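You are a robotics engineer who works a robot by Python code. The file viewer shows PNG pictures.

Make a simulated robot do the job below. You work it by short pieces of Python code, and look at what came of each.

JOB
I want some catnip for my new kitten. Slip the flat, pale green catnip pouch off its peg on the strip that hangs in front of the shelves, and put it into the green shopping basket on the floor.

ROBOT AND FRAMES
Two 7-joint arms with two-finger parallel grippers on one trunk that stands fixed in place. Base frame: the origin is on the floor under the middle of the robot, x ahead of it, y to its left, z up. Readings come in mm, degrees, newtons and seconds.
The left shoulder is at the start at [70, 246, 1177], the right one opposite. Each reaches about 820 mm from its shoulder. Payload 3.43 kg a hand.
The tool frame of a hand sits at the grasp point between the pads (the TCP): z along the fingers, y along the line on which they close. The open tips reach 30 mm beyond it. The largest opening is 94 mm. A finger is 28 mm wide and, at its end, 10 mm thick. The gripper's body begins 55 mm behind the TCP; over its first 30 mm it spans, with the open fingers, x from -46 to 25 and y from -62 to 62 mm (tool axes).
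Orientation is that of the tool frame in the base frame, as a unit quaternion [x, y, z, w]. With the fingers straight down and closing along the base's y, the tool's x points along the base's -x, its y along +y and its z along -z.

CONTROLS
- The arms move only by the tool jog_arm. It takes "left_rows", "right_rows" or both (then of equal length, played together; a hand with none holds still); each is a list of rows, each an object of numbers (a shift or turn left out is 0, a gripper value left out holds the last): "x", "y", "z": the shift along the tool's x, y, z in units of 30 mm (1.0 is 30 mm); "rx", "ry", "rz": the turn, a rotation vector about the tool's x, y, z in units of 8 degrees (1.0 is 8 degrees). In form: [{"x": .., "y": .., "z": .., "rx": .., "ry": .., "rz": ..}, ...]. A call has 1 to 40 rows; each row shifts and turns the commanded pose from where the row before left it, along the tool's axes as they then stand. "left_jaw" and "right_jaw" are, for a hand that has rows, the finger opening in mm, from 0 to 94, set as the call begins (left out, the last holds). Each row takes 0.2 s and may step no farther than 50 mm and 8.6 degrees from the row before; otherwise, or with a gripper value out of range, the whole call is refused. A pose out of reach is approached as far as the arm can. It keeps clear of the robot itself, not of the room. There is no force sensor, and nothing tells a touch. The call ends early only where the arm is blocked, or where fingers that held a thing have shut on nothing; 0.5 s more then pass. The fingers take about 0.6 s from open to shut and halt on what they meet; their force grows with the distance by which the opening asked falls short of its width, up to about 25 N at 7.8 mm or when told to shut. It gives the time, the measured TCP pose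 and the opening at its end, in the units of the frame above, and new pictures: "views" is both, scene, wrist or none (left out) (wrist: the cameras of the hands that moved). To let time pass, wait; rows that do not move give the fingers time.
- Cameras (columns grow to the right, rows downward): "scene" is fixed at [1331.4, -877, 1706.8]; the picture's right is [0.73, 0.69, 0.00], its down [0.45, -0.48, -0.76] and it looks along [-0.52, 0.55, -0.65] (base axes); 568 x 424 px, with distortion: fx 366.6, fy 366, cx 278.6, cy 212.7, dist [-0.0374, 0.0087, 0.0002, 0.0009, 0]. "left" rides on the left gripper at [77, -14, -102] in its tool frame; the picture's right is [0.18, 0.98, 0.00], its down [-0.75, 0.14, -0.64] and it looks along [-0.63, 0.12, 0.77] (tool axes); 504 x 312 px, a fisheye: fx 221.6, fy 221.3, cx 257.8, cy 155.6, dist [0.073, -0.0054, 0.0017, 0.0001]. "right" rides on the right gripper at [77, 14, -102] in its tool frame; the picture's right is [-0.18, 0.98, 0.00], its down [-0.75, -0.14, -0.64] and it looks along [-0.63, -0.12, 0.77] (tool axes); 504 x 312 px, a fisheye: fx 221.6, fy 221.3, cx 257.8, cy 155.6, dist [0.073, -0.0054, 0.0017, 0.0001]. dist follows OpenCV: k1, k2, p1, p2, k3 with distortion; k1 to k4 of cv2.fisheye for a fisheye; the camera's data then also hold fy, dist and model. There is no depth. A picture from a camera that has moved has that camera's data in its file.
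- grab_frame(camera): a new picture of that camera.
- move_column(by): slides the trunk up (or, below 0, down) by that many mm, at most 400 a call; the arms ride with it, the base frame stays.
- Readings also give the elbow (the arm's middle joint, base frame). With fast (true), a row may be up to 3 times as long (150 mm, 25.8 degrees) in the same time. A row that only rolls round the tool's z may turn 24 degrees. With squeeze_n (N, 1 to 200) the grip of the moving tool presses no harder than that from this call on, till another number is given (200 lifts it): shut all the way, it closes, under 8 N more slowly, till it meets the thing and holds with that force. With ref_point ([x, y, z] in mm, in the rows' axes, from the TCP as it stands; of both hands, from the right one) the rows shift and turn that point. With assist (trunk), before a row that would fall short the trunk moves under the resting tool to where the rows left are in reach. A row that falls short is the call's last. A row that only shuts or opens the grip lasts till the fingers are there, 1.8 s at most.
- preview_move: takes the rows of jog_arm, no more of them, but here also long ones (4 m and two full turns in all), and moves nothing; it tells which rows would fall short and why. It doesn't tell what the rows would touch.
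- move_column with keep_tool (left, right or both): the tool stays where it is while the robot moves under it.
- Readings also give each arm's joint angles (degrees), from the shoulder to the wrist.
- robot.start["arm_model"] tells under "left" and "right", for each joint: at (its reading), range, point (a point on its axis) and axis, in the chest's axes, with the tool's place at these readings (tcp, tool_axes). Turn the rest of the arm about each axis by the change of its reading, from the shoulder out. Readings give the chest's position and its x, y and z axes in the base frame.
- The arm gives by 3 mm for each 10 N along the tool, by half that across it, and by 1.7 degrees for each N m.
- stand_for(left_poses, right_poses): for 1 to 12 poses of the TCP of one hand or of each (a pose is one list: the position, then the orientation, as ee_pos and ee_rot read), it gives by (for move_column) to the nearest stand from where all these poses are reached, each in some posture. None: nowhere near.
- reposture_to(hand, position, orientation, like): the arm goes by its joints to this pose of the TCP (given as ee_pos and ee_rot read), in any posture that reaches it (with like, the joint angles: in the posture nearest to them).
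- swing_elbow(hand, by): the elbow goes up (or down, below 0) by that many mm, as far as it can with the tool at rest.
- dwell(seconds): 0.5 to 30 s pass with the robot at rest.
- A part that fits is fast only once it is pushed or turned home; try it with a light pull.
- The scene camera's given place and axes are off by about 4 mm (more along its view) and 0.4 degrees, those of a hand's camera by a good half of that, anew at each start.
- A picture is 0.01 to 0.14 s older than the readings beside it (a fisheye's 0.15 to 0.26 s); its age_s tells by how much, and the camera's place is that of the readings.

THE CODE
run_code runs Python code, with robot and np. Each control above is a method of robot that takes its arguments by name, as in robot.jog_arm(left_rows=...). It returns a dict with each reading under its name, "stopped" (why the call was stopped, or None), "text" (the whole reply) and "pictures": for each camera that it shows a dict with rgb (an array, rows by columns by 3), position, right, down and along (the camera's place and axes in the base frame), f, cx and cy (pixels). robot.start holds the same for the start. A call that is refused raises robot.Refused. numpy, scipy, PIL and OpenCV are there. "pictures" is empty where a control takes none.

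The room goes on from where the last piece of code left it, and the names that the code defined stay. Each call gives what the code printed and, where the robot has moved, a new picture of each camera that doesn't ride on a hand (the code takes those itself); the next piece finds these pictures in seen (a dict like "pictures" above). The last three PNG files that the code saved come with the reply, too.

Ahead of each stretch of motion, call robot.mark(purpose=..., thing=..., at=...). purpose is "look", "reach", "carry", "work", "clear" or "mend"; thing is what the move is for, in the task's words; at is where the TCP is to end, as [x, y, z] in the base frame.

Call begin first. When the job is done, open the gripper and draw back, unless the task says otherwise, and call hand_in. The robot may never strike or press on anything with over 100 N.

Request:
begin()

```text
The code runs in /workdir/runs/start0.
t: 0.0
left_ee_pos: [507.0, 163.5, 1258.6]
left_ee_rot: [-0.001, 1.0, 0.0, -0.001]
left_grip_width: 93.8
left_joint angles: [158.1, 13.3, 30.0, 78.6, 12.1, -106.7, 59.6]
left_elbow: [199.8, 300.2, 1434.8]
right_ee_pos: [529.9, -251.4, 1261.6]
right_ee_rot: [0.0, 1.0, 0.0, 0.001]
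right_grip_width: 93.8
right_joint angles: [159.1, 12.5, 14.5, 73.7, 129.2, 107.3, 155.8]
right_elbow: [199.8, -300.7, 1430.2]
trunk travel left (down, up): [-757.0, 83.0]
chest position: [0.3, 0.5, 1176.1]
chest axes: [[1.0, 0.0004, -0.0001], [-0.0004, 1.0, 0.0], [0.0001, 0.0, 1.0]]
at 0 s; pictures: scene
```

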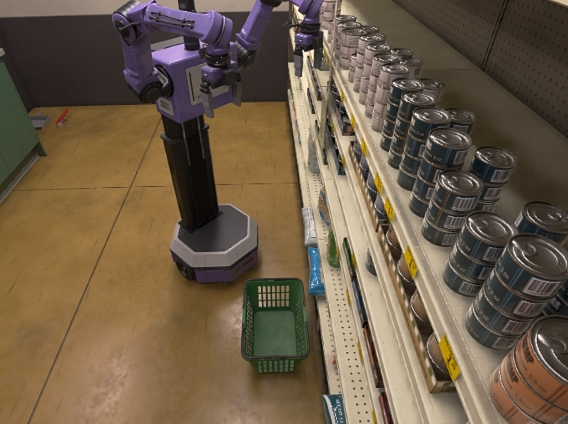

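```python
import numpy as np, cv2
from PIL import Image
print(robot.start.keys())
print(robot.start['arm_model'])
P={}
for c in ['scene','left','right']:
    r=robot.grab_frame(camera=c)
    p=r['pictures'][c]; P[c]=p
    print(c,{k:v for k,v in p.items() if k!='rgb'})
    im=Image.fromarray(p['rgb']); im=im.resize((im.width*2,im.height*2),Image.LANCZOS); im.save(c+'.png')
```

```text
dict_keys(['stopped', 'text', 't', 'left_ee_pos', 'left_ee_rot', 'left_grip_width', 'left_joint angles', 'left_elbow', 'right_ee_pos', 'right_ee_rot', 'right_grip_width', 'right_joint angles', 'right_elbow', 'trunk travel left (down, up)', 'chest position', 'chest axes', 'pictures', 'arm_model'])
{'left': {'at': [158.06, 13.27, 30.02, 78.59, 12.08, -106.67, 59.55], 'range': [[-66.0, 170.0], [-23.0, 147.0], [-147.0, 147.0], [2.0, 144.0], [-164.0, 164.0], [-164.0, 164.0], [-172.0, 172.0]], 'point': [[69.8, 177.1, 0.1], [69.8, 246.3, 0.1], [101.4, 266.3, 78.5], [200.2, 298.3, 255.0], [302.3, 261.7, 278.9], [507.3, 163.4, 271.2], [507.3, 163.4, 216.2]], 'axis': [[0.0, -1.0, 0.0], [-0.9276, 0.0, 0.3736], [-0.3636, -0.2296, -0.9028], [0.3898, 0.8427, -0.3713], [-0.9013, 0.4319, 0.0341], [-0.7466, -0.4393, 0.4996], [-0.0009, 0.0003, 1.0]], 'slides': [False, False, False, False, False, False, False], 'tcp': [507.4, 163.4, 81.2], 'tool_axes': [[-1.0, -0.0009, -0.0009], [-0.0009, 1.0, -0.0003], [0.0009, -0.0003, -1.0]]}, 'right': {'at': [159.05, 12.52, 14.49, 73.69, 129.24, 107.27, 155.79], 'range': [[-66.0, 170.0], [-23.0, 147.0], [-147.0, 147.0], [2.0, 144.0], [-164.0, 164.0], [-164.0, 164.0], [-172.0, 172.0]], 'point': [[69.8, -177.0, 0.1], [69.8, -246.3, 0.1], [100.1, -265.1, 79.3], [198.2, -301.8, 255.3], [305.8, -291.4, 280.8], [529.8, -251.9, 274.6], [529.8, -251.9, 219.6]], 'axis': [[0.0, -1.0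, 0.0], [0.934, 0.0, -0.3574], [0.3489, -0.2167, 0.9118], [-0.1586, 0.9452, 0.2854], [0.9845, 0.1735, -0.0274], [0.355, 0.79, -0.4999], [0.0002, 0.0002, -1.0]], 'slides': [False, False, False, False, False, False, False], 'tcp': [529.8, -251.9, 84.6], 'tool_axes': [[-1.0, -0.0003, -0.0002], [-0.0003, 1.0, 0.0002], [0.0002, 0.0002, -1.0]]}}
scene {'position': array([1331.4, -877. , 1706.8]), 'right': array([0.7269, 0.6867, 0.    ]), 'down': array([ 0.4497, -0.476 , -0.7558]), 'along': array([-0.519 ,  0.5494, -0.6548]), 'f': 366.6, 'cx': 278.6, 'cy': 212.7, 'fy': 366.0, 'dist': array([-0.0374,  0.0087,  0.0002,  0.0009,  0.    ]), 'model': 'radial', 'age_s': 0.095}
left {'position': array([ 431.1,  147.7, 1359.3]), 'right': array([-1.861e-01,  9.826e-01,  6.000e-04]), 'down': array([0.7534, 0.1423, 0.6419]), 'along': array([ 0.6307,  0.1199, -0.7667]), 'f': 221.6, 'cx': 257.8, 'cy': 155.6, 'fy': 221.3, 'dist': array([ 0.073 , -0.0054,  0.0017,  0.0001]), 'model': 'fisheye', 'age_s': 0.187}
right {'position': array([ 452.3, -237.2, 1364.6]), 'right': array([ 1.846e-01,  9.828e-01, -8.000e-04]), 'down': array([ 0.7536, -0.141 ,  0.642 ]), 'along': array([ 0.6309, -0.1191, -0.7667]), 'f': 221.6, 'cx': 257.8, 'cy': 155.6, 'fy': 221.3, 'dist': array([ 0.073 , -0.0054,  0.0017,  0.0001]), 'model': 'fisheye', 'age_s': 0.19}
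at 0 s; pictures: scene.png, left.png, right.png
```

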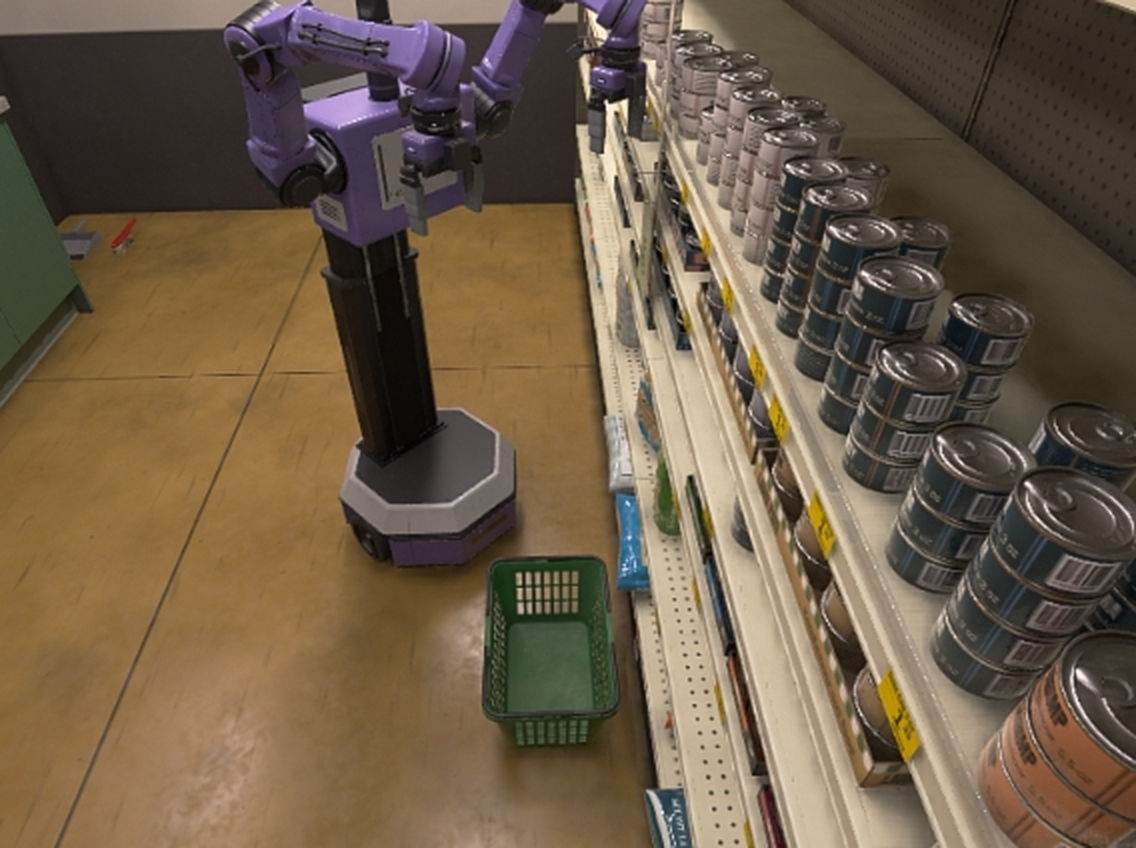

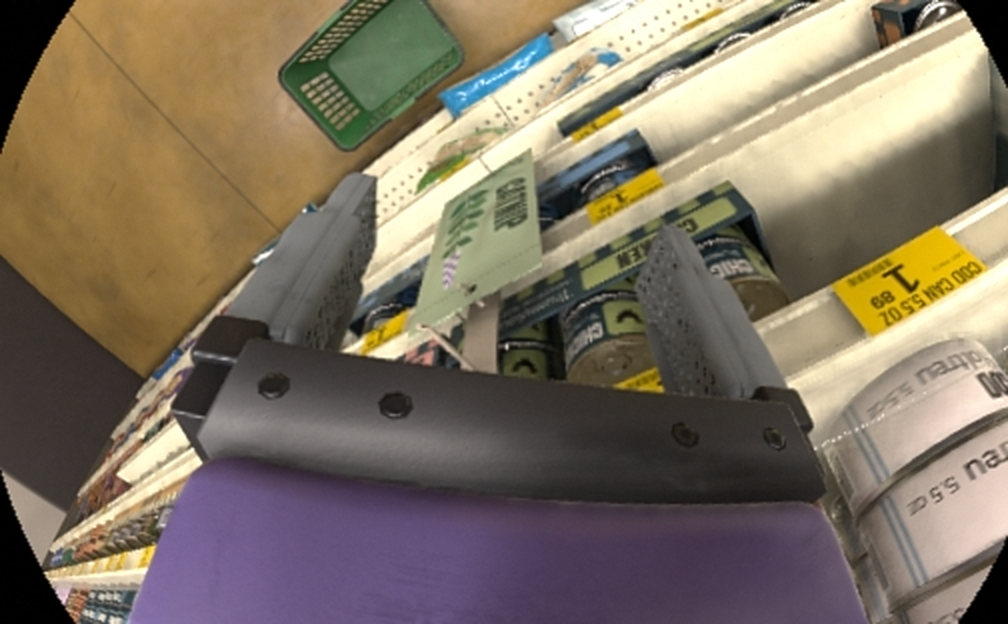

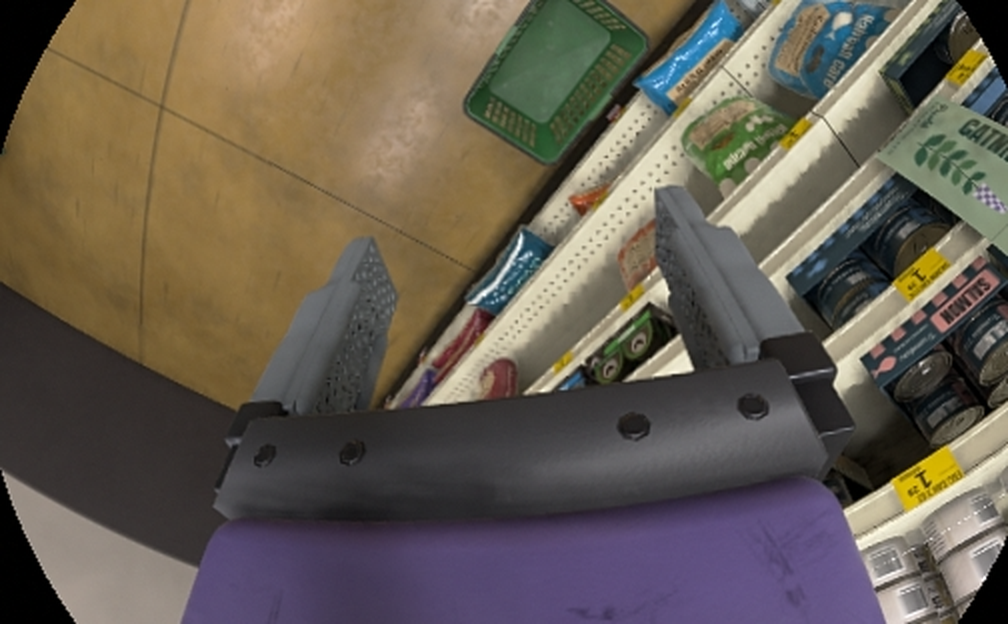

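```python
from scipy.spatial.transform import Rotation as R
def ray(p,u,v):
    K=np.array([[p['f'],0,p['cx']],[0,p['fy'],p['cy']],[0,0,1.]])
    pt=np.array([[[u,v]]],float)
    if p['model']=='fisheye':
        xd=(u-p['cx'])/p['f']; yd=(v-p['cy'])/p['fy']; td=np.hypot(xd,yd); k=p['dist']; t=td
        for i in range(30):
            t=t-(t*(1+k[0]*t**2+k[1]*t**4+k[2]*t**6+k[3]*t**8)-td)/(1+3*k[0]*t**2+5*k[1]*t**4+7*k[2]*t**6+9*k[3]*t**8)
        d=np.array([np.sin(t)*xd/td,np.sin(t)*yd/td,np.cos(t)])
    else:
        x,y=cv2.undistortPoints(pt,K,np.array(p['dist']))[0,0]; d=np.array([x,y,1.])
    w=d[0]*p['right']+d[1]*p['down']+d[2]*p['along']
    return np.array(p['position'],float),w/np.linalg.norm(w)
def proj(p,X):
    X=np.atleast_2d(np.array(X,float))-p['position']
    c=np.stack([X@p['right'],X@p['down'],X@p['along']],1); k=p['dist']
    if p['model']=='fisheye':
        r=np.hypot(c[:,0],c[:,1]); t=np.arctan2(r,c[:,2]); td=t*(1+k[0]*t**2+k[1]*t**4+k[2]*t**6+k[3]*t**8)
        x=td*c[:,0]/r; y=td*c[:,1]/r
    else:
        a=c[:,0]/c[:,2]; b=c[:,1]/c[:,2]; r2=a*a+b*b; g=1+k[0]*r2+k[1]*r2**2+k[4]*r2**3
        x=a*g+2*k[2]*a*b+k[3]*(r2+2*a*a); y=b*g+k[2]*(r2+2*b*b)+2*k[3]*a*b
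    return np.stack([p['f']*x+p['cx'],p['fy']*y+p['cy']],1)
def tri(obs):
    A=np.zeros((3,3));b=np.zeros(3);rs=[]
    for p,u,v in obs:
        o,d=ray(p,u,v);M=np.eye(3)-np.outer(d,d);A+=M;b+=M@o;rs.append((o,M))
    X=np.linalg.solve(A,b)
    return X.round(1),[round(float(np.linalg.norm(M@(X-o))),1) for o,M in rs]
def onz(p,u,v,z):
    o,d=ray(p,u,v);return o+d*(z-o[2])/d[2]
def crop(p,u0,v0,u1,v1,s,name,pts=None,step=10):
    a=p['rgb'][v0:v1,u0:u1]; a=cv2.resize(a,None,fx=s,fy=s,interpolation=cv2.INTER_CUBIC).copy()
    for u in range((u0//step+1)*step,u1,step):
        x=int((u-u0+.5)*s);cv2.line(a,(x,0),(x,8),(255,0,0),1);cv2.putText(a,str(u),(x-12,20),0,.4,(255,0,0),1)
    for v in range((v0//step+1)*step,v1,step):
        y=int((v-v0+.5)*s);cv2.line(a,(0,y),(8,y),(255,0,0),1);cv2.putText(a,str(v),(10,y+4),0,.4,(255,0,0),1)
    if pts is not None:
        for u,v in proj(p,pts): cv2.circle(a,(int((u-u0+.5)*s),int((v-v0+.5)*s)),3,(255,0,255),-1)
    Image.fromarray(a).save(name)
crop(P['left'],185,60,295,195,8,'a.png')
crop(P['right'],420,30,504,140,8,'b.png')
crop(P['scene'],290,20,360,180,6,'c.png')
```

```text
at 0 s; pictures: a.png, b.png, c.png
```

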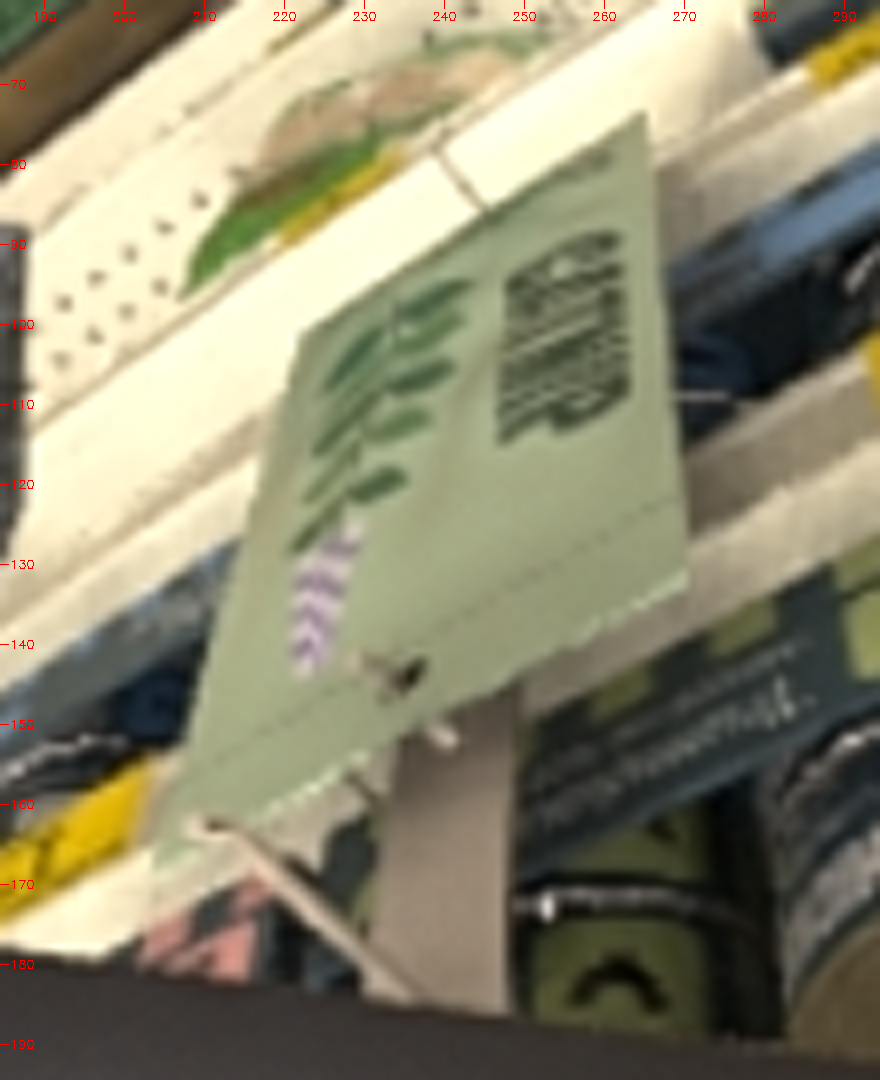

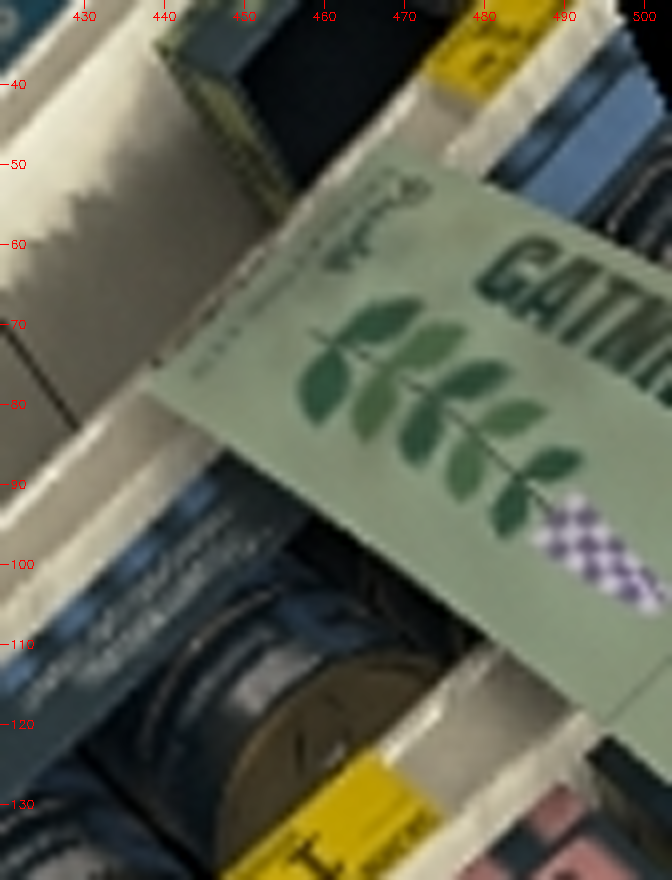

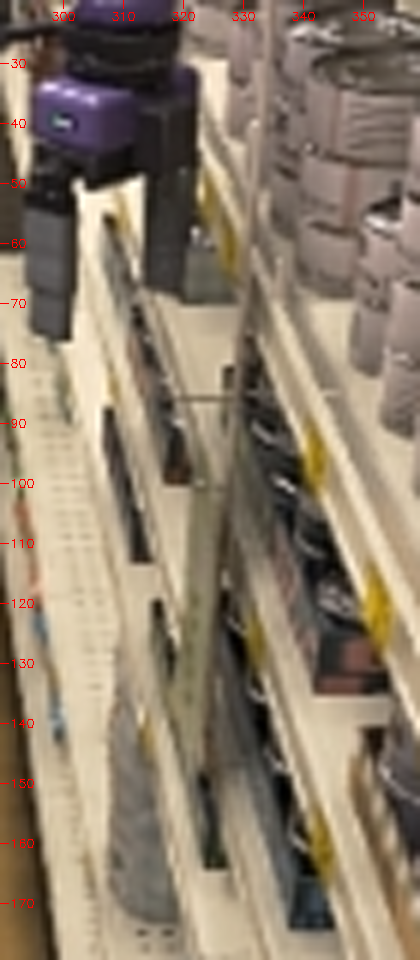

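```python
L,Rr,S=P['left'],P['right'],P['scene']
b1=tri([(L,265,73.5),(Rr,467.5,47)]);b2=tri([(L,222,101),(Rr,437.5,78)]);fl=tri([(L,223,143),(Rr,502,105)])
print(b1,b2,fl,np.linalg.norm(b1[0]-b2[0]))
print('stem',tri([(L,236,96),(Rr,458.5,71)]),'leaf',tri([(L,235.5,118.5),(Rr,492.5,86.5)]),tri([(L,221,128.5),(Rr,482,96.5)]))
print('upper peg tip',tri([(L,209,162.5),(S,318.5,85)]),'root',tri([(L,238,186),(S,329,86)]))
print('lower peg root',tri([(L,241,152),(S,327,101)]))
print('hole',tri([(L,235,144),(S,323,101)]))
# shelf direction from floor edge
for u,v in [(289,95),(296,190),(313,300),(324,420)]: print(onz(S,u,v,0))
crop(S,305,70,345,160,11,'a.png')
crop(S,230,265,325,385,8,'b.png')
crop(Rr,220,0,335,95,8,'c.png')
```

```text
(array([560.3, 185.1, 975.2]), [2.4, 2.4]) (array([629.5, 115.2, 974.2]), [2.7, 2.7]) (array([ 609.2,  135.3, 1130.9]), [2.2, 2.2]) 98.36488194472662
stem (array([ 601.2,  141. , 1004.6]), [3.5, 3.5]) leaf (array([ 594.5,  146.6, 1091.5]), [3.2, 3.2]) (array([ 614.8,  127.8, 1090.2]), [2.4, 2.4])
upper peg tip (array([ 570.9,  129.3, 1210.4]), [0.9, 0.9]) root (array([ 597.8,  158.1, 1207.4]), [1.6, 1.6])
lower peg root (array([ 596.9,  157.2, 1152.4]), [2.7, 2.7])
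hole (array([ 586.2,  148.4, 1152. ]), [3.1, 3.1])
[-1342.63459659  2125.35449594     0.        ]
[-107.21126951  839.92837797    0.        ]
[630.26886537 144.79824648   0.        ]
[1063.7643784  -308.14728963    0.        ]
at 0 s; pictures: a.png, b.png, c.png
```

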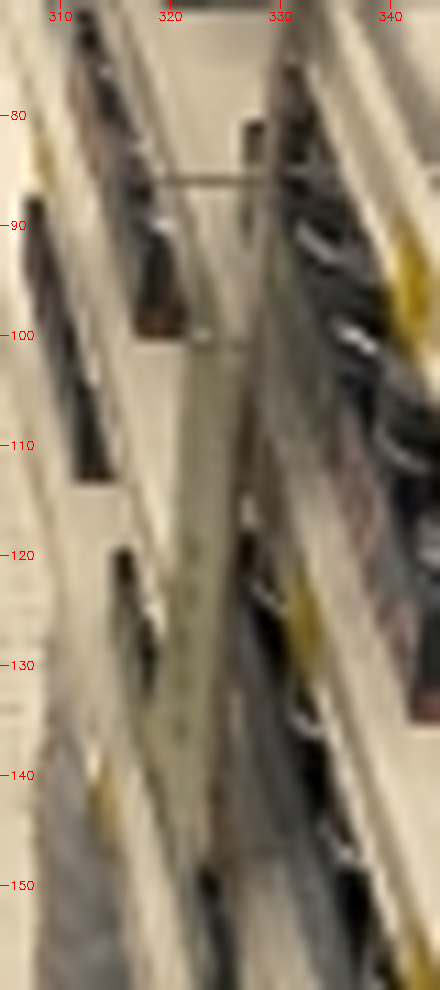

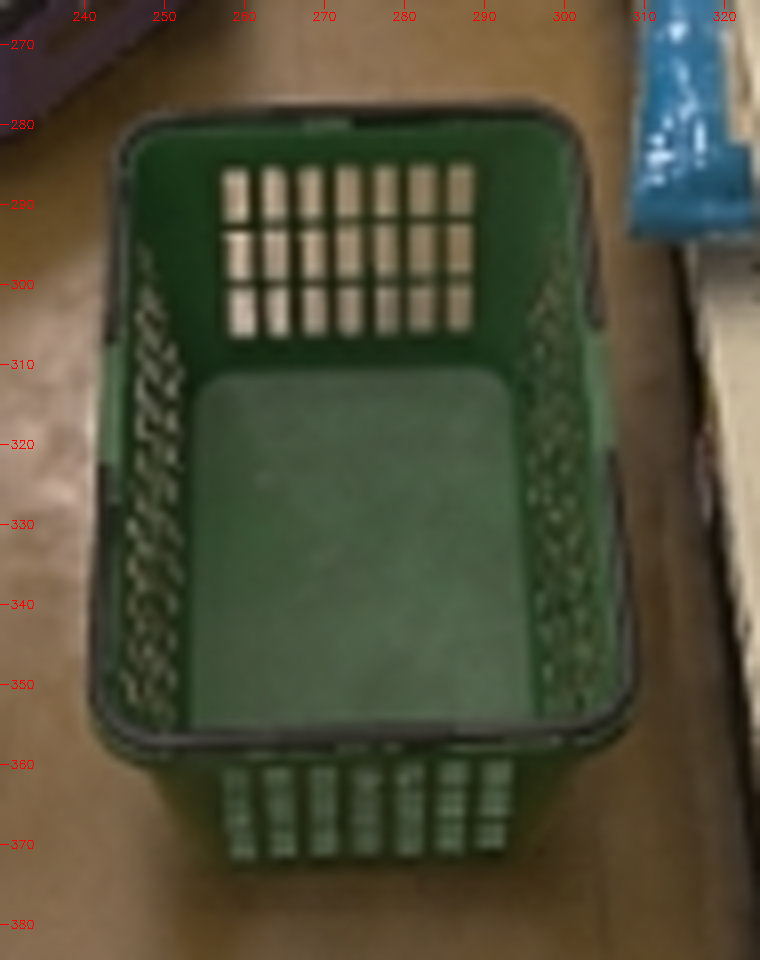

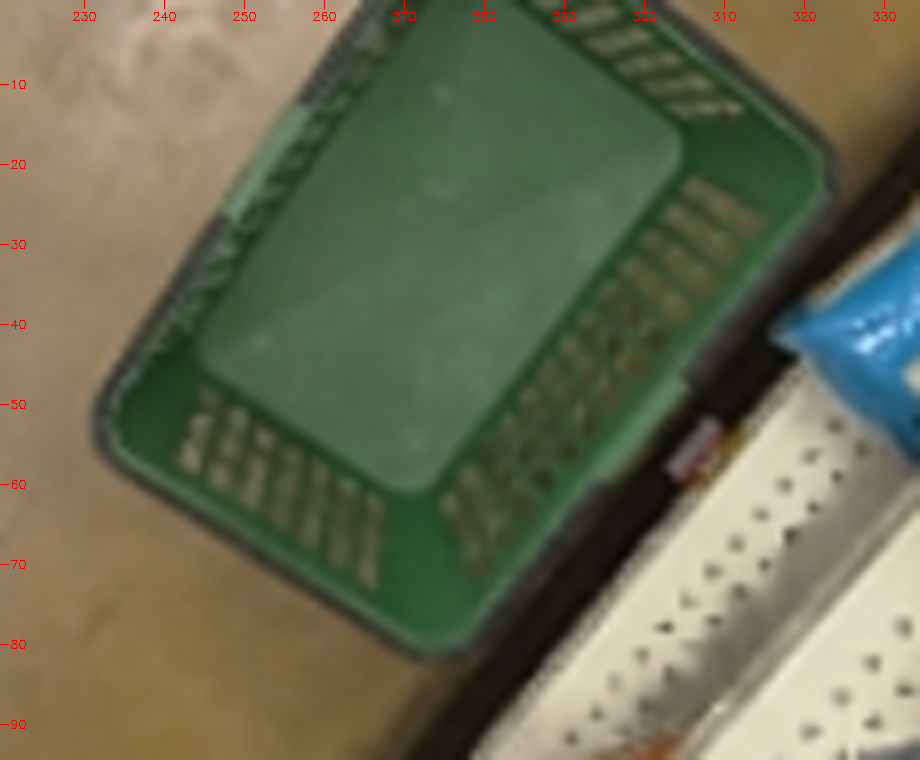

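```python
n=np.array([0.716,0.698,0]);n/=np.linalg.norm(n);a=np.array([n[1],-n[0],0]);ez=np.array([0,0,1.])
O=np.array([595,150,0.])
def sh(X):X=np.array(X)-O;return np.array([X@a,X@n,X[...,2]]).T.round(1)
def W(s,d,z):return O+s*a+d*n+z*ez
for X in [b1[0],b2[0],fl[0],[570.9,129.3,1210.4],[597.8,158.1,1207.4],[596.9,157.2,1152.4]]:print(sh(X))
print('basket')
for o in [[(S,300,280),(Rr,323,21),(L,232,27)],[(S,306,354),(Rr,274,82),(L,173,75)],[(S,243,355),(Rr,231,53),(L,139,38)],[(S,292,312),(Rr,305,18)]]:
    X=tri(o);print(X,sh(X[0]))
crop(L,160,0,504,215,3,'a.png',step=20)
crop(Rr,330,0,504,312,4,'b.png',step=20)
crop(S,285,0,420,260,4,'c.png',step=20)
```

```text
[-4.940e+01 -3.000e-01  9.752e+02]
[4.900e+01 4.000e-01 9.742e+02]
[ 2.0400e+01 -1.0000e-01  1.1309e+03]
[  -2.   -31.7 1210.4]
[  -3.8    7.7 1207.4]
[  -3.8    6.4 1152.4]
basket
(array([602.9,  52.3, 235.2]), [1.4, 9.1, 8.1]) [ 75.5 -62.5 235.2]
(array([ 885.9, -231.7,  240.8]), [3.4, 6.1, 4.8]) [476.4 -58.1 240.8]
(array([ 694.7, -419.2,  241.4]), [2.3, 1.5, 2.0]) [ 477.2 -325.9  241.4]
(array([610.3,  -3.2,  25.8]), [4.5, 4.5]) [120.4 -96.   25.8]
at 0 s; pictures: a.png, b.png, c.png
```

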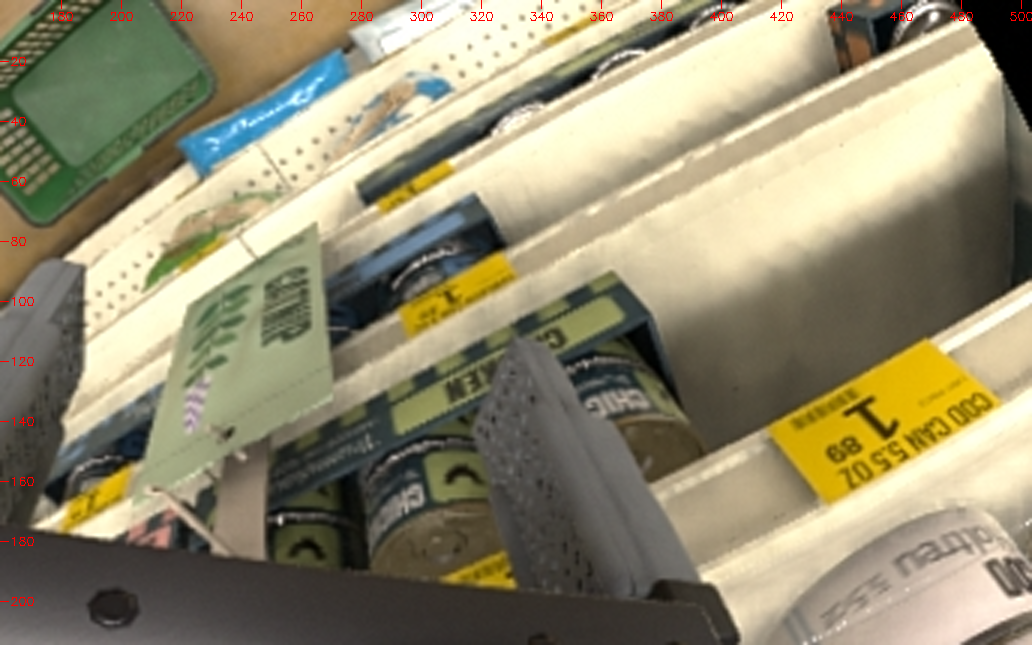

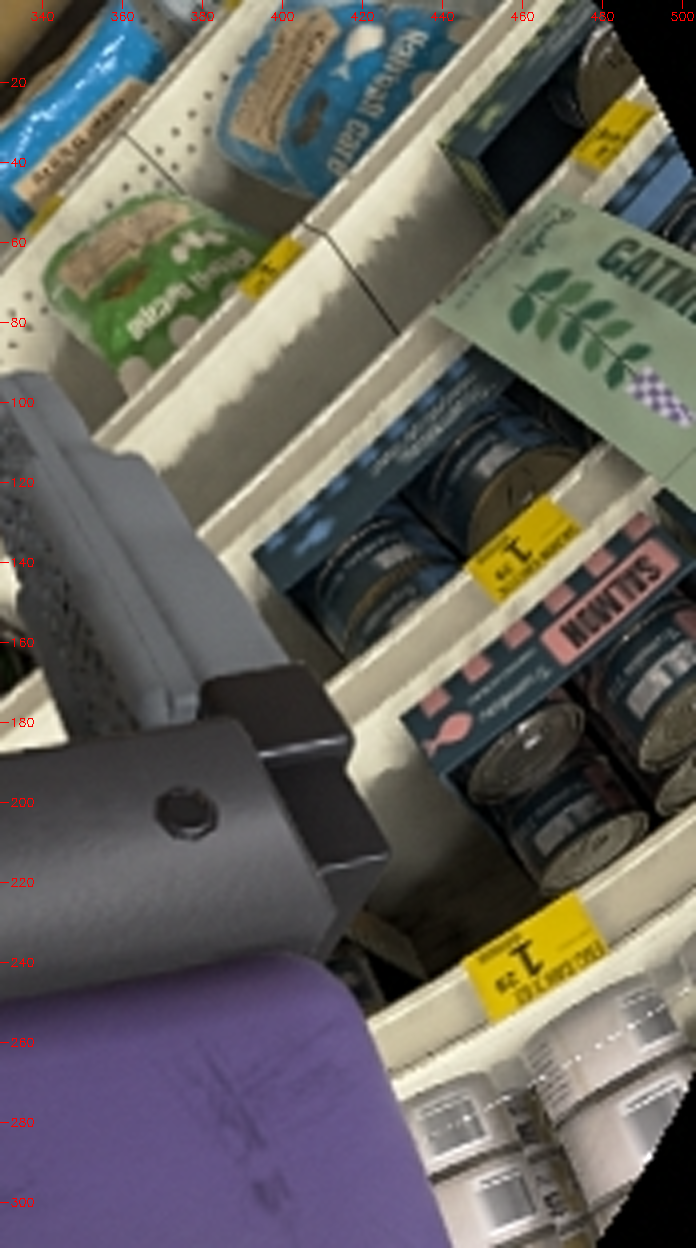

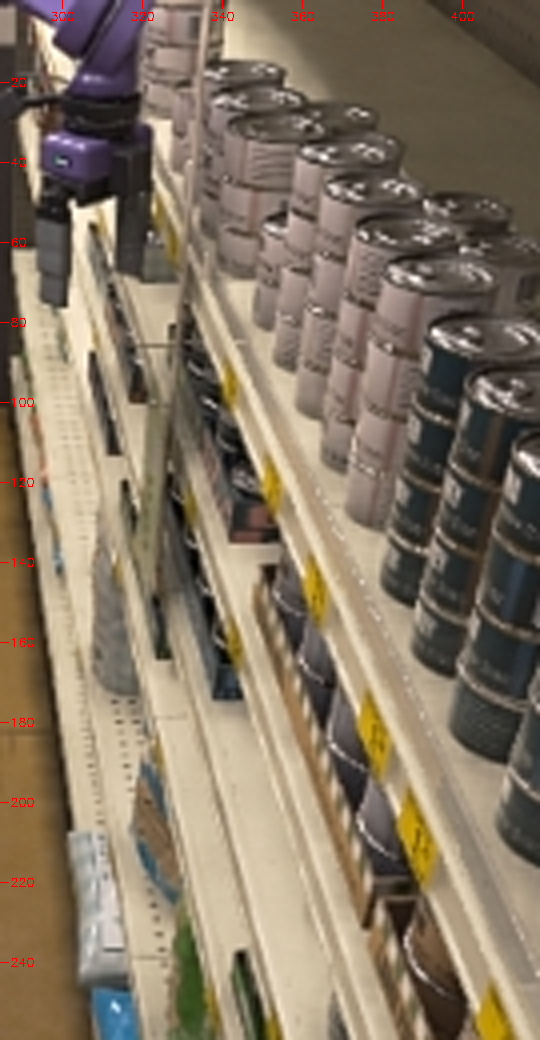

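```python
np.set_printoptions(suppress=True,precision=3,linewidth=160)
for nm,o in [('1.49',[(Rr,460,137),(S,343,160),(L,191,166)]),('1.29',[(Rr,463,239),(S,352.5,120)]),('1.89',[(L,455,139),(S,326,58)]),('t',[(L,312,98),(S,332,126)]),('t2',[(L,298,62),(Rr,482,33),(S,323,186)]),('t3',[(L,227,84),(Rr,397,66)]),('bluebag',[(L,219,48),(Rr,317,41),(S,309,293)]),('salmon corner',[(Rr,430,179),(S,342,135)])]:
    X=tri(o);print(nm,X,sh(X[0]))
def ond(p,u,v,d):
    o,r=ray(p,u,v);return o+r*((O-o)@n+d)/(r@n)
for nm,u,v in [('topL',270.5,132),('topR',203.5,168),('botL',265,73.5),('botR',222,101),('hole',235,144),('seamL',270,121),('seamR',207,157)]:print(nm,sh(ond(L,u,v,0)),sh(ond(L,u,v,-4)))
for u,v in [(233,153),(249,146),(230,183),(248,185)]:print('strip',sh(ond(L,u,v,7)))
print('left tcp',sh(robot.start['left_ee_pos']),'right tcp',sh(robot.start['right_ee_pos']))
print('shoulders',sh([70,246,1177]),sh([70,-246,1177]),'elbows',sh(robot.start['left_elbow']),sh(robot.start['right_elbow']))
crop(L,200,125,260,190,16,'a.png',step=5)
```

```text
1.49 (array([ 732.6,   90.6, 1044.4]), [50.8, 44.7, 18.3]) [ 138.6   57.1 1044.4]
1.29 (array([ 790.9,   32.3, 1221.5]), [30.1, 30.1]) [ 221.    58.1 1221.5]
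1.89 (array([ 473.8,  300. , 1248. ]), [6.9, 6.9]) [-192.    17.9 1248. ]
t (array([ 566. ,  262.7, 1006.3]), [10.8, 10.8]) [-100.9   57.9 1006.3]
t2 (array([563.1, 280.5, 798. ]), [5.6, 99.7, 98.0]) [-115.7   68.3  798. ]
t3 (array([660.1, 109.3, 811.7]), [2.5, 2.5]) [ 74.6  18.2 811.7]
bluebag (array([700.5,   6.7, 263.1]), [2.3, 1.5, 2.2]) [176.3 -24.5 263.1]
salmon corner (array([ 758.4,   26.9, 1129. ]), [1.9, 1.9]) [ 202.2   31.1 1129. ]
topL [ -50.5   -0.  1160. ] [ -52.6   -4.  1166.7]
topR [  47.9    0.  1159.1] [  42.5   -4.  1165.9]
botL [-49.8  -0.  967.7] [-51.9  -4.  980.9]
botR [ 49.3  -0.  968.4] [ 43.9  -4.  981.5]
hole [  -0.9    0.  1145.1] [  -4.6   -4.  1152.3]
seamL [ -51.     0.  1137.5] [ -53.1   -4.  1144.9]
seamR [  46.7    0.  1138.5] [  41.3   -4.  1145.9]
strip [   7.1    7.  1149.9]
strip [ -17.     7.  1153.2]
strip [   5.7    7.  1200.6]
strip [ -18.1    7.  1215.4]
left tcp [ -71.1  -53.6 1258.6] right tcp [ 242.  -326.8 1261.6]
shoulders [-435.2 -308.9 1177. ] [ -82.9 -652.4 1177. ] elbows [-383.4 -178.1 1434.8] [  46.9 -597.6 1430.2]
at 0 s; pictures: a.png
```

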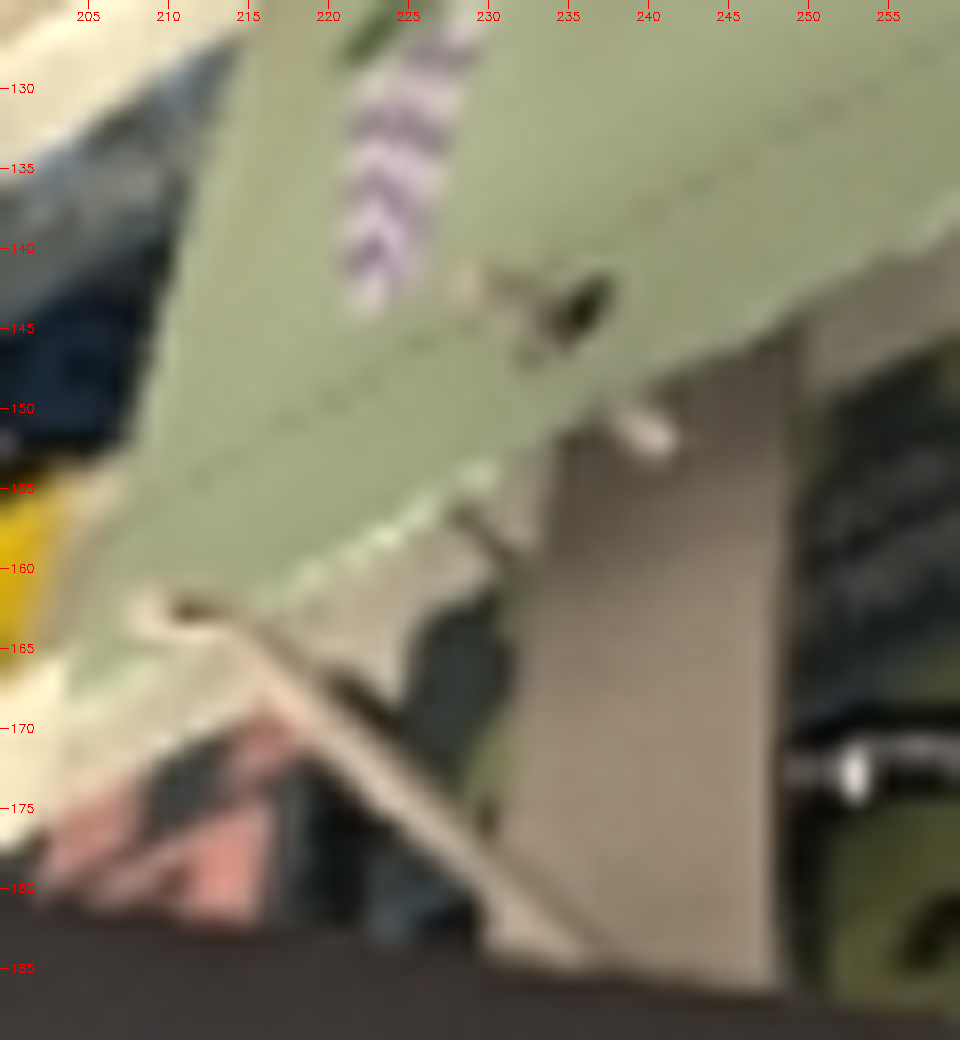

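```python
for nm,p,pts in [('R1.49',Rr,[(446.5,141),(465.5,123.5),(474.5,132),(454,150)]),('R1.29',Rr,[(445,240),(473.5,223),(481.5,237),(453,255)]),('L1.89',L,[(416,141),(469,113),(492,134),(435,167)]),('Lt',L,[(293,103),(326,84),(332,92),(297,112)]),('L1.49',L,[(181,168),(203,154),(202,164),(180,177)]),('Lt2',L,[(298,62)]),('Rt2',Rr,[(482,33)]),('S',S,[(343,160),(332,126),(352.5,120),(342,96),(326,58),(363,146),(377,182),(388,208)])]:
    print(nm,[list(sh(ond(p,u,v,19))) for u,v in pts])
for nm,o in [('1.49',[(Rr,465.5,123.5),(L,203,154)]),('1.49b',[(Rr,446.5,141),(L,181,168)]),('1.49c',[(Rr,460,137),(S,332,126),(L,191,166)]),('1.29',[(Rr,463,239),(S,352.5,120)]),('1.29',[(Rr,463,239),(S,342,96)])]:
    X=tri(o);print(nm,X,sh(X[0]))
# own gripper in tool frame
R0=R.from_quat(robot.start['left_ee_rot']);p0=np.array(robot.start['left_ee_pos'])
def toolray(u,v):
    o,d=ray(L,u,v);return R0.inv().apply(o-p0),R0.inv().apply(d)
for nm,u,v in [('railL front',125,169),('railR front',393,202),('railL back',98,222),('railR back',411,250),('purpleL',105,231),('purpleR',412,253)]:
    o,d=toolray(u,v);print(nm,[(o+d*(z-o[2])/d[2]).round(1) for z in (-55,-65,-75,-85)])
for nm,u,v in [('tipL in',188,89),('tipL out',175,87),('tipR in',332,112),('tipR out',342,114)]:
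    o,d=toolray(u,v);print(nm,[(o+d*(z-o[2])/d[2]).round(1) for z in (30,)])
for nm,u,v in [('baseL out',106,158),('baseL in',135,163),('baseR out',388,193),('carrL',94,178),('carrL2',86,205),('carrR',406,210)]:
    o,d=toolray(u,v);print(nm,[(o+d*(x-o[0])/d[0]).round(1) for x in (10,14,20)])
AM=robot.start['arm_model']
def fk(q,hand='left',chest=np.array([0.3,0.5,1176.1])):
    m=AM[hand];Rm=np.eye(3);t=np.zeros(3);pts=[]
    for i in range(7):
        p=np.array(m['point'][i]);ax=np.array(m['axis'][i]);ax=ax/np.linalg.norm(ax)
        pts.append(Rm@p+t+chest)
        Ri=R.from_rotvec(ax*np.radians(q[i]-m['at'][i])).as_matrix()
        t=t+Rm@(p-Ri@p);Rm=Rm@Ri
    return Rm@np.array(m['tcp'])+t+chest,R.from_matrix(Rm@np.array(m['tool_axes']).T),np.array(pts)
def ori(th,pitch=0):
    th=np.radians(th);h=a*np.cos(th)+n*np.sin(th);y=-a*np.sin(th)+n*np.cos(th);pt=np.radians(pitch)
    z=h*np.cos(pt)-ez*np.sin(pt);return R.from_matrix(np.stack([np.cross(y,z),y,z],1))
def rows_from(p,Rc,poses):
    rows=[]
    for q,Q in poses:
        d=Rc.inv().apply(q-p)/30;r=np.degrees((Rc.inv()*Q).as_rotvec())/8
        rows.append(dict(x=float(d[0]),y=float(d[1]),z=float(d[2]),rx=float(r[0]),ry=float(r[1]),rz=float(r[2])));p,Rc=q,Q
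    return rows
from scipy.spatial.transform import Slerp
from math import comb
def bez(ctrl,t):
    k=len(ctrl)-1;return sum(comb(k,i)*t**i*(1-t)**(k-i)*np.array(c,float) for i,c in enumerate(ctrl))
Rg=ori(24);hole=W(-2,-4,1035);pre=hole-Rg.apply([0,0,150])
print(sh(pre),pre,Rg.as_quat())
sl=Slerp([0,1],R.concatenate([R0,Rg]));N=18
poses=[(bez([p0,W(-110,-130,1230),pre],t),sl(t)) for t in np.arange(1,N+1)/N]
r=robot.preview_move(left_rows=rows_from(p0,R0,poses));print(r)
```

```text
R1.49 [[np.float64(133.6), np.float64(19.0), np.float64(1096.9)], [np.float64(85.0), np.float64(19.0), np.float64(1096.0)], [np.float64(85.3), np.float64(19.0), np.float64(1122.4)], [np.float64(134.5), np.float64(19.0), np.float64(1122.3)]]
R1.29 [[np.float64(231.4), np.float64(19.0), np.float64(1246.7)], [np.float64(180.2), np.float64(19.0), np.float64(1248.5)], [np.float64(180.7), np.float64(19.0), np.float64(1273.5)], [np.float64(230.6), np.float64(19.0), np.float64(1274.1)]]
L1.89 [[np.float64(-166.5), np.float64(19.0), np.float64(1240.1)], [np.float64(-218.2), np.float64(19.0), np.float64(1240.1)], [np.float64(-217.5), np.float64(19.0), np.float64(1267.7)], [np.float64(-165.6), np.float64(19.0), np.float64(1269.0)]]
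Lt [[np.float64(-78.7), np.float64(19.0), np.float64(1088.4)], [np.float64(-129.7), np.float64(19.0), np.float64(1085.5)], [np.float64(-130.3), np.float64(19.0), np.float64(1112.3)], [np.float64(-80.3), np.float64(19.0), np.float64(1115.5)]]
L1.49 [[np.float64(136.9), np.float64(19.0), np.float64(1090.4)], [np.float64(84.7), np.float64(19.0), np.float64(1087.6)], [np.float64(79.9), np.float64(19.0), np.float64(1114.6)], [np.float64(129.7), np.float64(19.0), np.float64(1115.9)]]
Lt2 [[np.float64(-111.1), np.float64(19.0), np.float64(950.0)]]
Rt2 [[np.float64(-108.2), np.float64(19.0), np.float64(961.1)]]
S [[np.float64(315.4), np.float64(19.0), np.float64(1105.2)], [np.float64(66.5), np.float64(19.0), np.float64(1088.3)], [np.float64(364.7), np.float64(19.0), np.float64(1261.4)], [np.float64(185.6), np.float64(19.0), np.float64(1250.8)], [np.float64(-223.0), np.float64(19.0), np.float64(1231.8)], [np.float64(505.8), np.float64(19.0), np.float64(1266.0)], [np.float64(652.2), np.float64(19.0), np.float64(1269.0)], [np.float64(740.3), np.float64(19.0), np.float64(1274.3)]]
1.49 (array([ 666.4,  103.4, 1093.4]), [2.8, 2.8]) [  83.2   18.6 1093.4]
1.49b (array([ 700.1,   66.8, 1096.5]), [1.5, 1.5]) [ 132.9   17.2 1096.5]
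1.49c (array([ 680.5,   84. , 1109.1]), [4.6, 3.3, 3.9]) [ 106.9   15.2 1109.1]
1.29 (array([ 790.9,   32.3, 1221.5]), [30.1, 30.1]) [ 221.    58.1 1221.5]
1.29 (array([ 749.7,   13. , 1260.6]), [1.0, 1.0]) [ 206.1   15.1 1260.6]
railL front [array([ 25.4, -48.7, -55. ]), array([ 36.5, -41.4, -65. ]), array([ 47.7, -34.2, -75. ]), array([ 58.8, -26.9, -85. ])]
railR front [array([ 25.4,  45.7, -55. ]), array([ 36.5,  32.2, -65. ]), array([ 47.7,  18.7, -75. ]), array([ 58.8,   5.3, -85. ])]
railL back [array([-14.2, -73.4, -55. ]), array([  5.6, -60.7, -65. ]), array([ 25.4, -48. , -75. ]), array([ 45.3, -35.4, -85. ])]
railR back [array([-15.4,  91.7, -55. ]), array([  4.7,  68.2, -65. ]), array([ 24.8,  44.6, -75. ]), array([ 44.9,  21. , -85. ])]
purpleL [array([-22. , -72.4, -55. ]), array([ -0.4, -60. , -65. ]), array([ 21.1, -47.5, -75. ]), array([ 42.6, -35. , -85. ])]
purpleR [array([-19.6,  96.4, -55. ]), array([  1.4,  71.8, -65. ]), array([ 22.4,  47.2, -75. ]), array([ 43.4,  22.6, -85. ])]
tipL in [array([ 14.8, -49.6,  30. ])]
tipL out [array([ 15.1, -58.3,  30. ])]
tipR in [array([15.9, 47.3, 30. ])]
tipR out [array([16.1, 55. , 30. ])]
baseL out [array([ 10. , -70.3, -36.8]), array([ 14. , -67. , -40.7]), array([ 20. , -62. , -46.4])]
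baseL in [array([ 10. , -55.9, -36.9]), array([ 14. , -53.5, -40.7]), array([ 20. , -49.8, -46.5])]
baseR out [array([ 10. ,  63.9, -35.3]), array([ 14. ,  59.1, -39.3]), array([ 20. ,  51.9, -45.2])]
carrL [array([ 10. , -69.5, -48.9]), array([ 14. , -66.3, -52. ]), array([ 20. , -61.4, -56.7])]
carrL2 [array([ 10. , -65.9, -61.8]), array([ 14. , -62.9, -64.1]), array([ 20. , -58.3, -67.6])]
carrR [array([ 10. ,  70.7, -45.8]), array([ 14. ,  65.5, -49.2]), array([ 20. ,  57.6, -54.1])]
[-139.  -65. 1035.] [ 451.398  204.173 1035.   ] [ 0.133  0.694 -0.133  0.694]
{'stopped': None, 'text': 'left hand would fall short: row 11, 12, 13, 14, 15, 16, 17, 18 (row 11: joint 4 at its end (1 is at the shoulder); short by 3.0 mm and 1.0 degrees; another posture of the arm reaches the last pose; with assist the robot looks for a place from which the rows are in reach)', 'left hand would fall short': 'row 11, 12, 13, 14, 15, 16, 17, 18 (row 11: joint 4 at its end (1 is at the shoulder); short by 3.0 mm and 1.0 degrees; another posture of the arm reaches the last pose; with assist the robot looks for a place from which the rows are in reach)', 'pictures': {}}
at 0 s; pictures: scene
```

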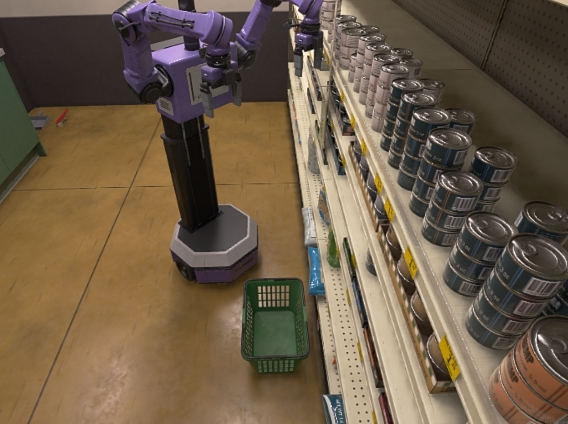

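```python
from scipy.optimize import least_squares
lim=np.array(AM['left']['range'])
def err(q,p,Q,chest,hand='left'):
    t,Rt,_=fk(q,hand,chest);return np.r_[t-p,200*(Rt*Q.inv()).as_rotvec()]
CH=np.array([0.3,0.5,1176.1])
def ik(q0,p,Q,chest=CH,w=0.03,hand='left'):
    q0=np.clip(q0,lim[:,0]+1e-3,lim[:,1]-1e-3)
    s=least_squares(lambda q:np.r_[err(q,p,Q,chest,hand),w*(q-q0)],q0,bounds=(lim[:,0],lim[:,1]))
    return s.x,np.linalg.norm(err(s.x,p,Q,chest,hand))
q0=np.array(robot.start['left_joint angles'])
for j4 in (2,20,100,120,130,144):
    q=q0.copy();q[3]=j4;pts=fk(q)[2];print(j4,np.linalg.norm(pts[5]-pts[1]))
def sim(q,poses,chest=CH,every=1):
    for i,(p,Q) in enumerate(poses):
        q,e=ik(q,p,Q,chest);pts=fk(q,'left',chest)[2]
        if i%every==0 or i==len(poses)-1:print(i+1,q.round(0),round(e,1),'tcp',sh(p),'elb',sh(pts[3]),'wr',sh(pts[5]))
    return q
Rg=ori(19);pre=hole-Rg.apply([0,0,115]);gr=hole-Rg.apply([0,0,52])
sl=Slerp([0,1],R.concatenate([R0,Rg]));N=16
poses=[(bez([p0,W(-90,-120,1150),W(-115,-90,1030),pre],t),sl(t)) for t in np.arange(1,N+1)/N]+[((pre+gr)/2,Rg),(gr,Rg)]
qq=sim(q0,poses)
print(robot.preview_move(left_rows=rows_from(p0,R0,poses))['text'])
```

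```text
2 624.918861833217
20 624.8677085156157
100 447.95056615104886
120 365.55329840789767
130 320.1886617536584
144 253.0030292400726
1 [162.  17.  31.  89.   3. -94.  56.] 0.0 tcp [ -74.7  -64.9 1238.1] elb [-408.4 -181.7 1436.8] wr [ -90.3  -74.5 1427.3]
2 [166.  20.  30.  99.  -5. -81.  54.] 0.0 tcp [ -78.4  -74.1 1217.6] elb [-431.6 -183.5 1439.1] wr [-110.   -93.2 1404. ]
3 [169.  22.  29. 108. -13. -70.  52.] 0.0 tcp [ -82.1  -81.3 1197.2] elb [-451.2 -185.3 1439.5] wr [-129.7 -109.2 1379. ]
4 [170.  27.  30. 116. -25. -60.  56.] 0.0 tcp [ -85.9  -86.5 1177.1] elb [-471.3 -174.2 1432. ] wr [-149.1 -122.7 1352.6]
5 [170.  32.  31. 123. -39. -53.  61.] 0.0 tcp [ -89.5  -90.  1157.6] elb [-488.8 -160.  1420.9] wr [-168.  -133.6 1325. ]
6 [170.  36.  29. 129. -55. -46.  69.] 0.0 tcp [ -93.1  -91.7 1138.8] elb [-502.  -149.2 1410.7] wr [-186.3 -142.  1296.6]
7 [170.  39.  27. 135. -73. -39.  78.] 0.0 tcp [ -96.4  -91.9 1120.9] elb [-511.  -141.5 1402.5] wr [-203.6 -148.  1267.5]
8 [168.  44.  25. 140. -94. -38.  92.] 0.0 tcp [ -99.6  -90.6 1104.2] elb [-521.2 -122.8 1383.5] wr [-219.8 -151.6 1238.1]
9 [ 162.   52.   25.  143. -113.  -43.  102.] 0.0 tcp [-102.5  -88.  1088.8] elb [-534.7  -95.8 1348.7] wr [-234.8 -152.8 1208.8]
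10 [ 154.   60.   27.  144. -126.  -46.  103.] 7.5 tcp [-105.1  -84.1 1074.9] elb [-546.8  -71.4 1303.6] wr [-242.3 -145.4 1182.8]
11 [ 141.   70.   33.  144. -139.  -48.  100.] 13.0 tcp [-107.2  -79.2 1062.8] elb [-563.6  -57.1 1248.7] wr [-251.3 -136.6 1154.2]
12 [ 127.   77.   40.  144. -155.  -46.  101.] 12.7 tcp [-109.   -73.2 1052.6] elb [-580.   -57.6 1207.7] wr [-263.3 -130.9 1123.8]
13 [  28.   82.  134.  144. -164.  -43.   89.] 6.7 tcp [-110.3  -66.3 1044.5] elb [-604.9  -76.  1130.5] wr [-274.9 -129.3 1098.3]
14 [  16.   79.  147.  143. -164.  -42.   83.] 18.3 tcp [-111.   -58.6 1038.7] elb [-606.7  -81.1 1114.3] wr [-274.4 -125.3 1095.7]
15 [  16.   78.  147.  140. -164.  -38.   79.] 36.1 tcp [-111.2  -50.3 1035.5] elb [-604.2  -80.4 1110.2] wr [-270.3 -111.4 1093.7]
16 [  17.   77.  147.  137. -164.  -31.   74.] 52.1 tcp [-110.7  -41.4 1035. ] elb [-601.8  -79.5 1107.1] wr [-266.6  -92.5 1091.1]
17 [  18.   69.  147.  131. -164.  -27.   65.] 39.7 tcp [ -81.   -31.2 1035. ] elb [-582.4  -80.8 1069.3] wr [-246.7  -77.8 1076.2]
18 [  19.   60.  147.  126. -164.  -25.   57.] 28.2 tcp [ -51.2  -20.9 1035. ] elb [-558.3  -85.6 1034.5] wr [-224.1  -67.7 1062.8]
left hand would fall short: row 10, 11, 12, 13, 14, 15, 16 (row 10: joint 4 at its end (1 is at the shoulder); short by 10.0 mm and 4.0 degrees; another posture of the arm reaches the last pose; with assist the robot looks for a place from which the rows are in reach)
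at 0 s; pictures: scene
```

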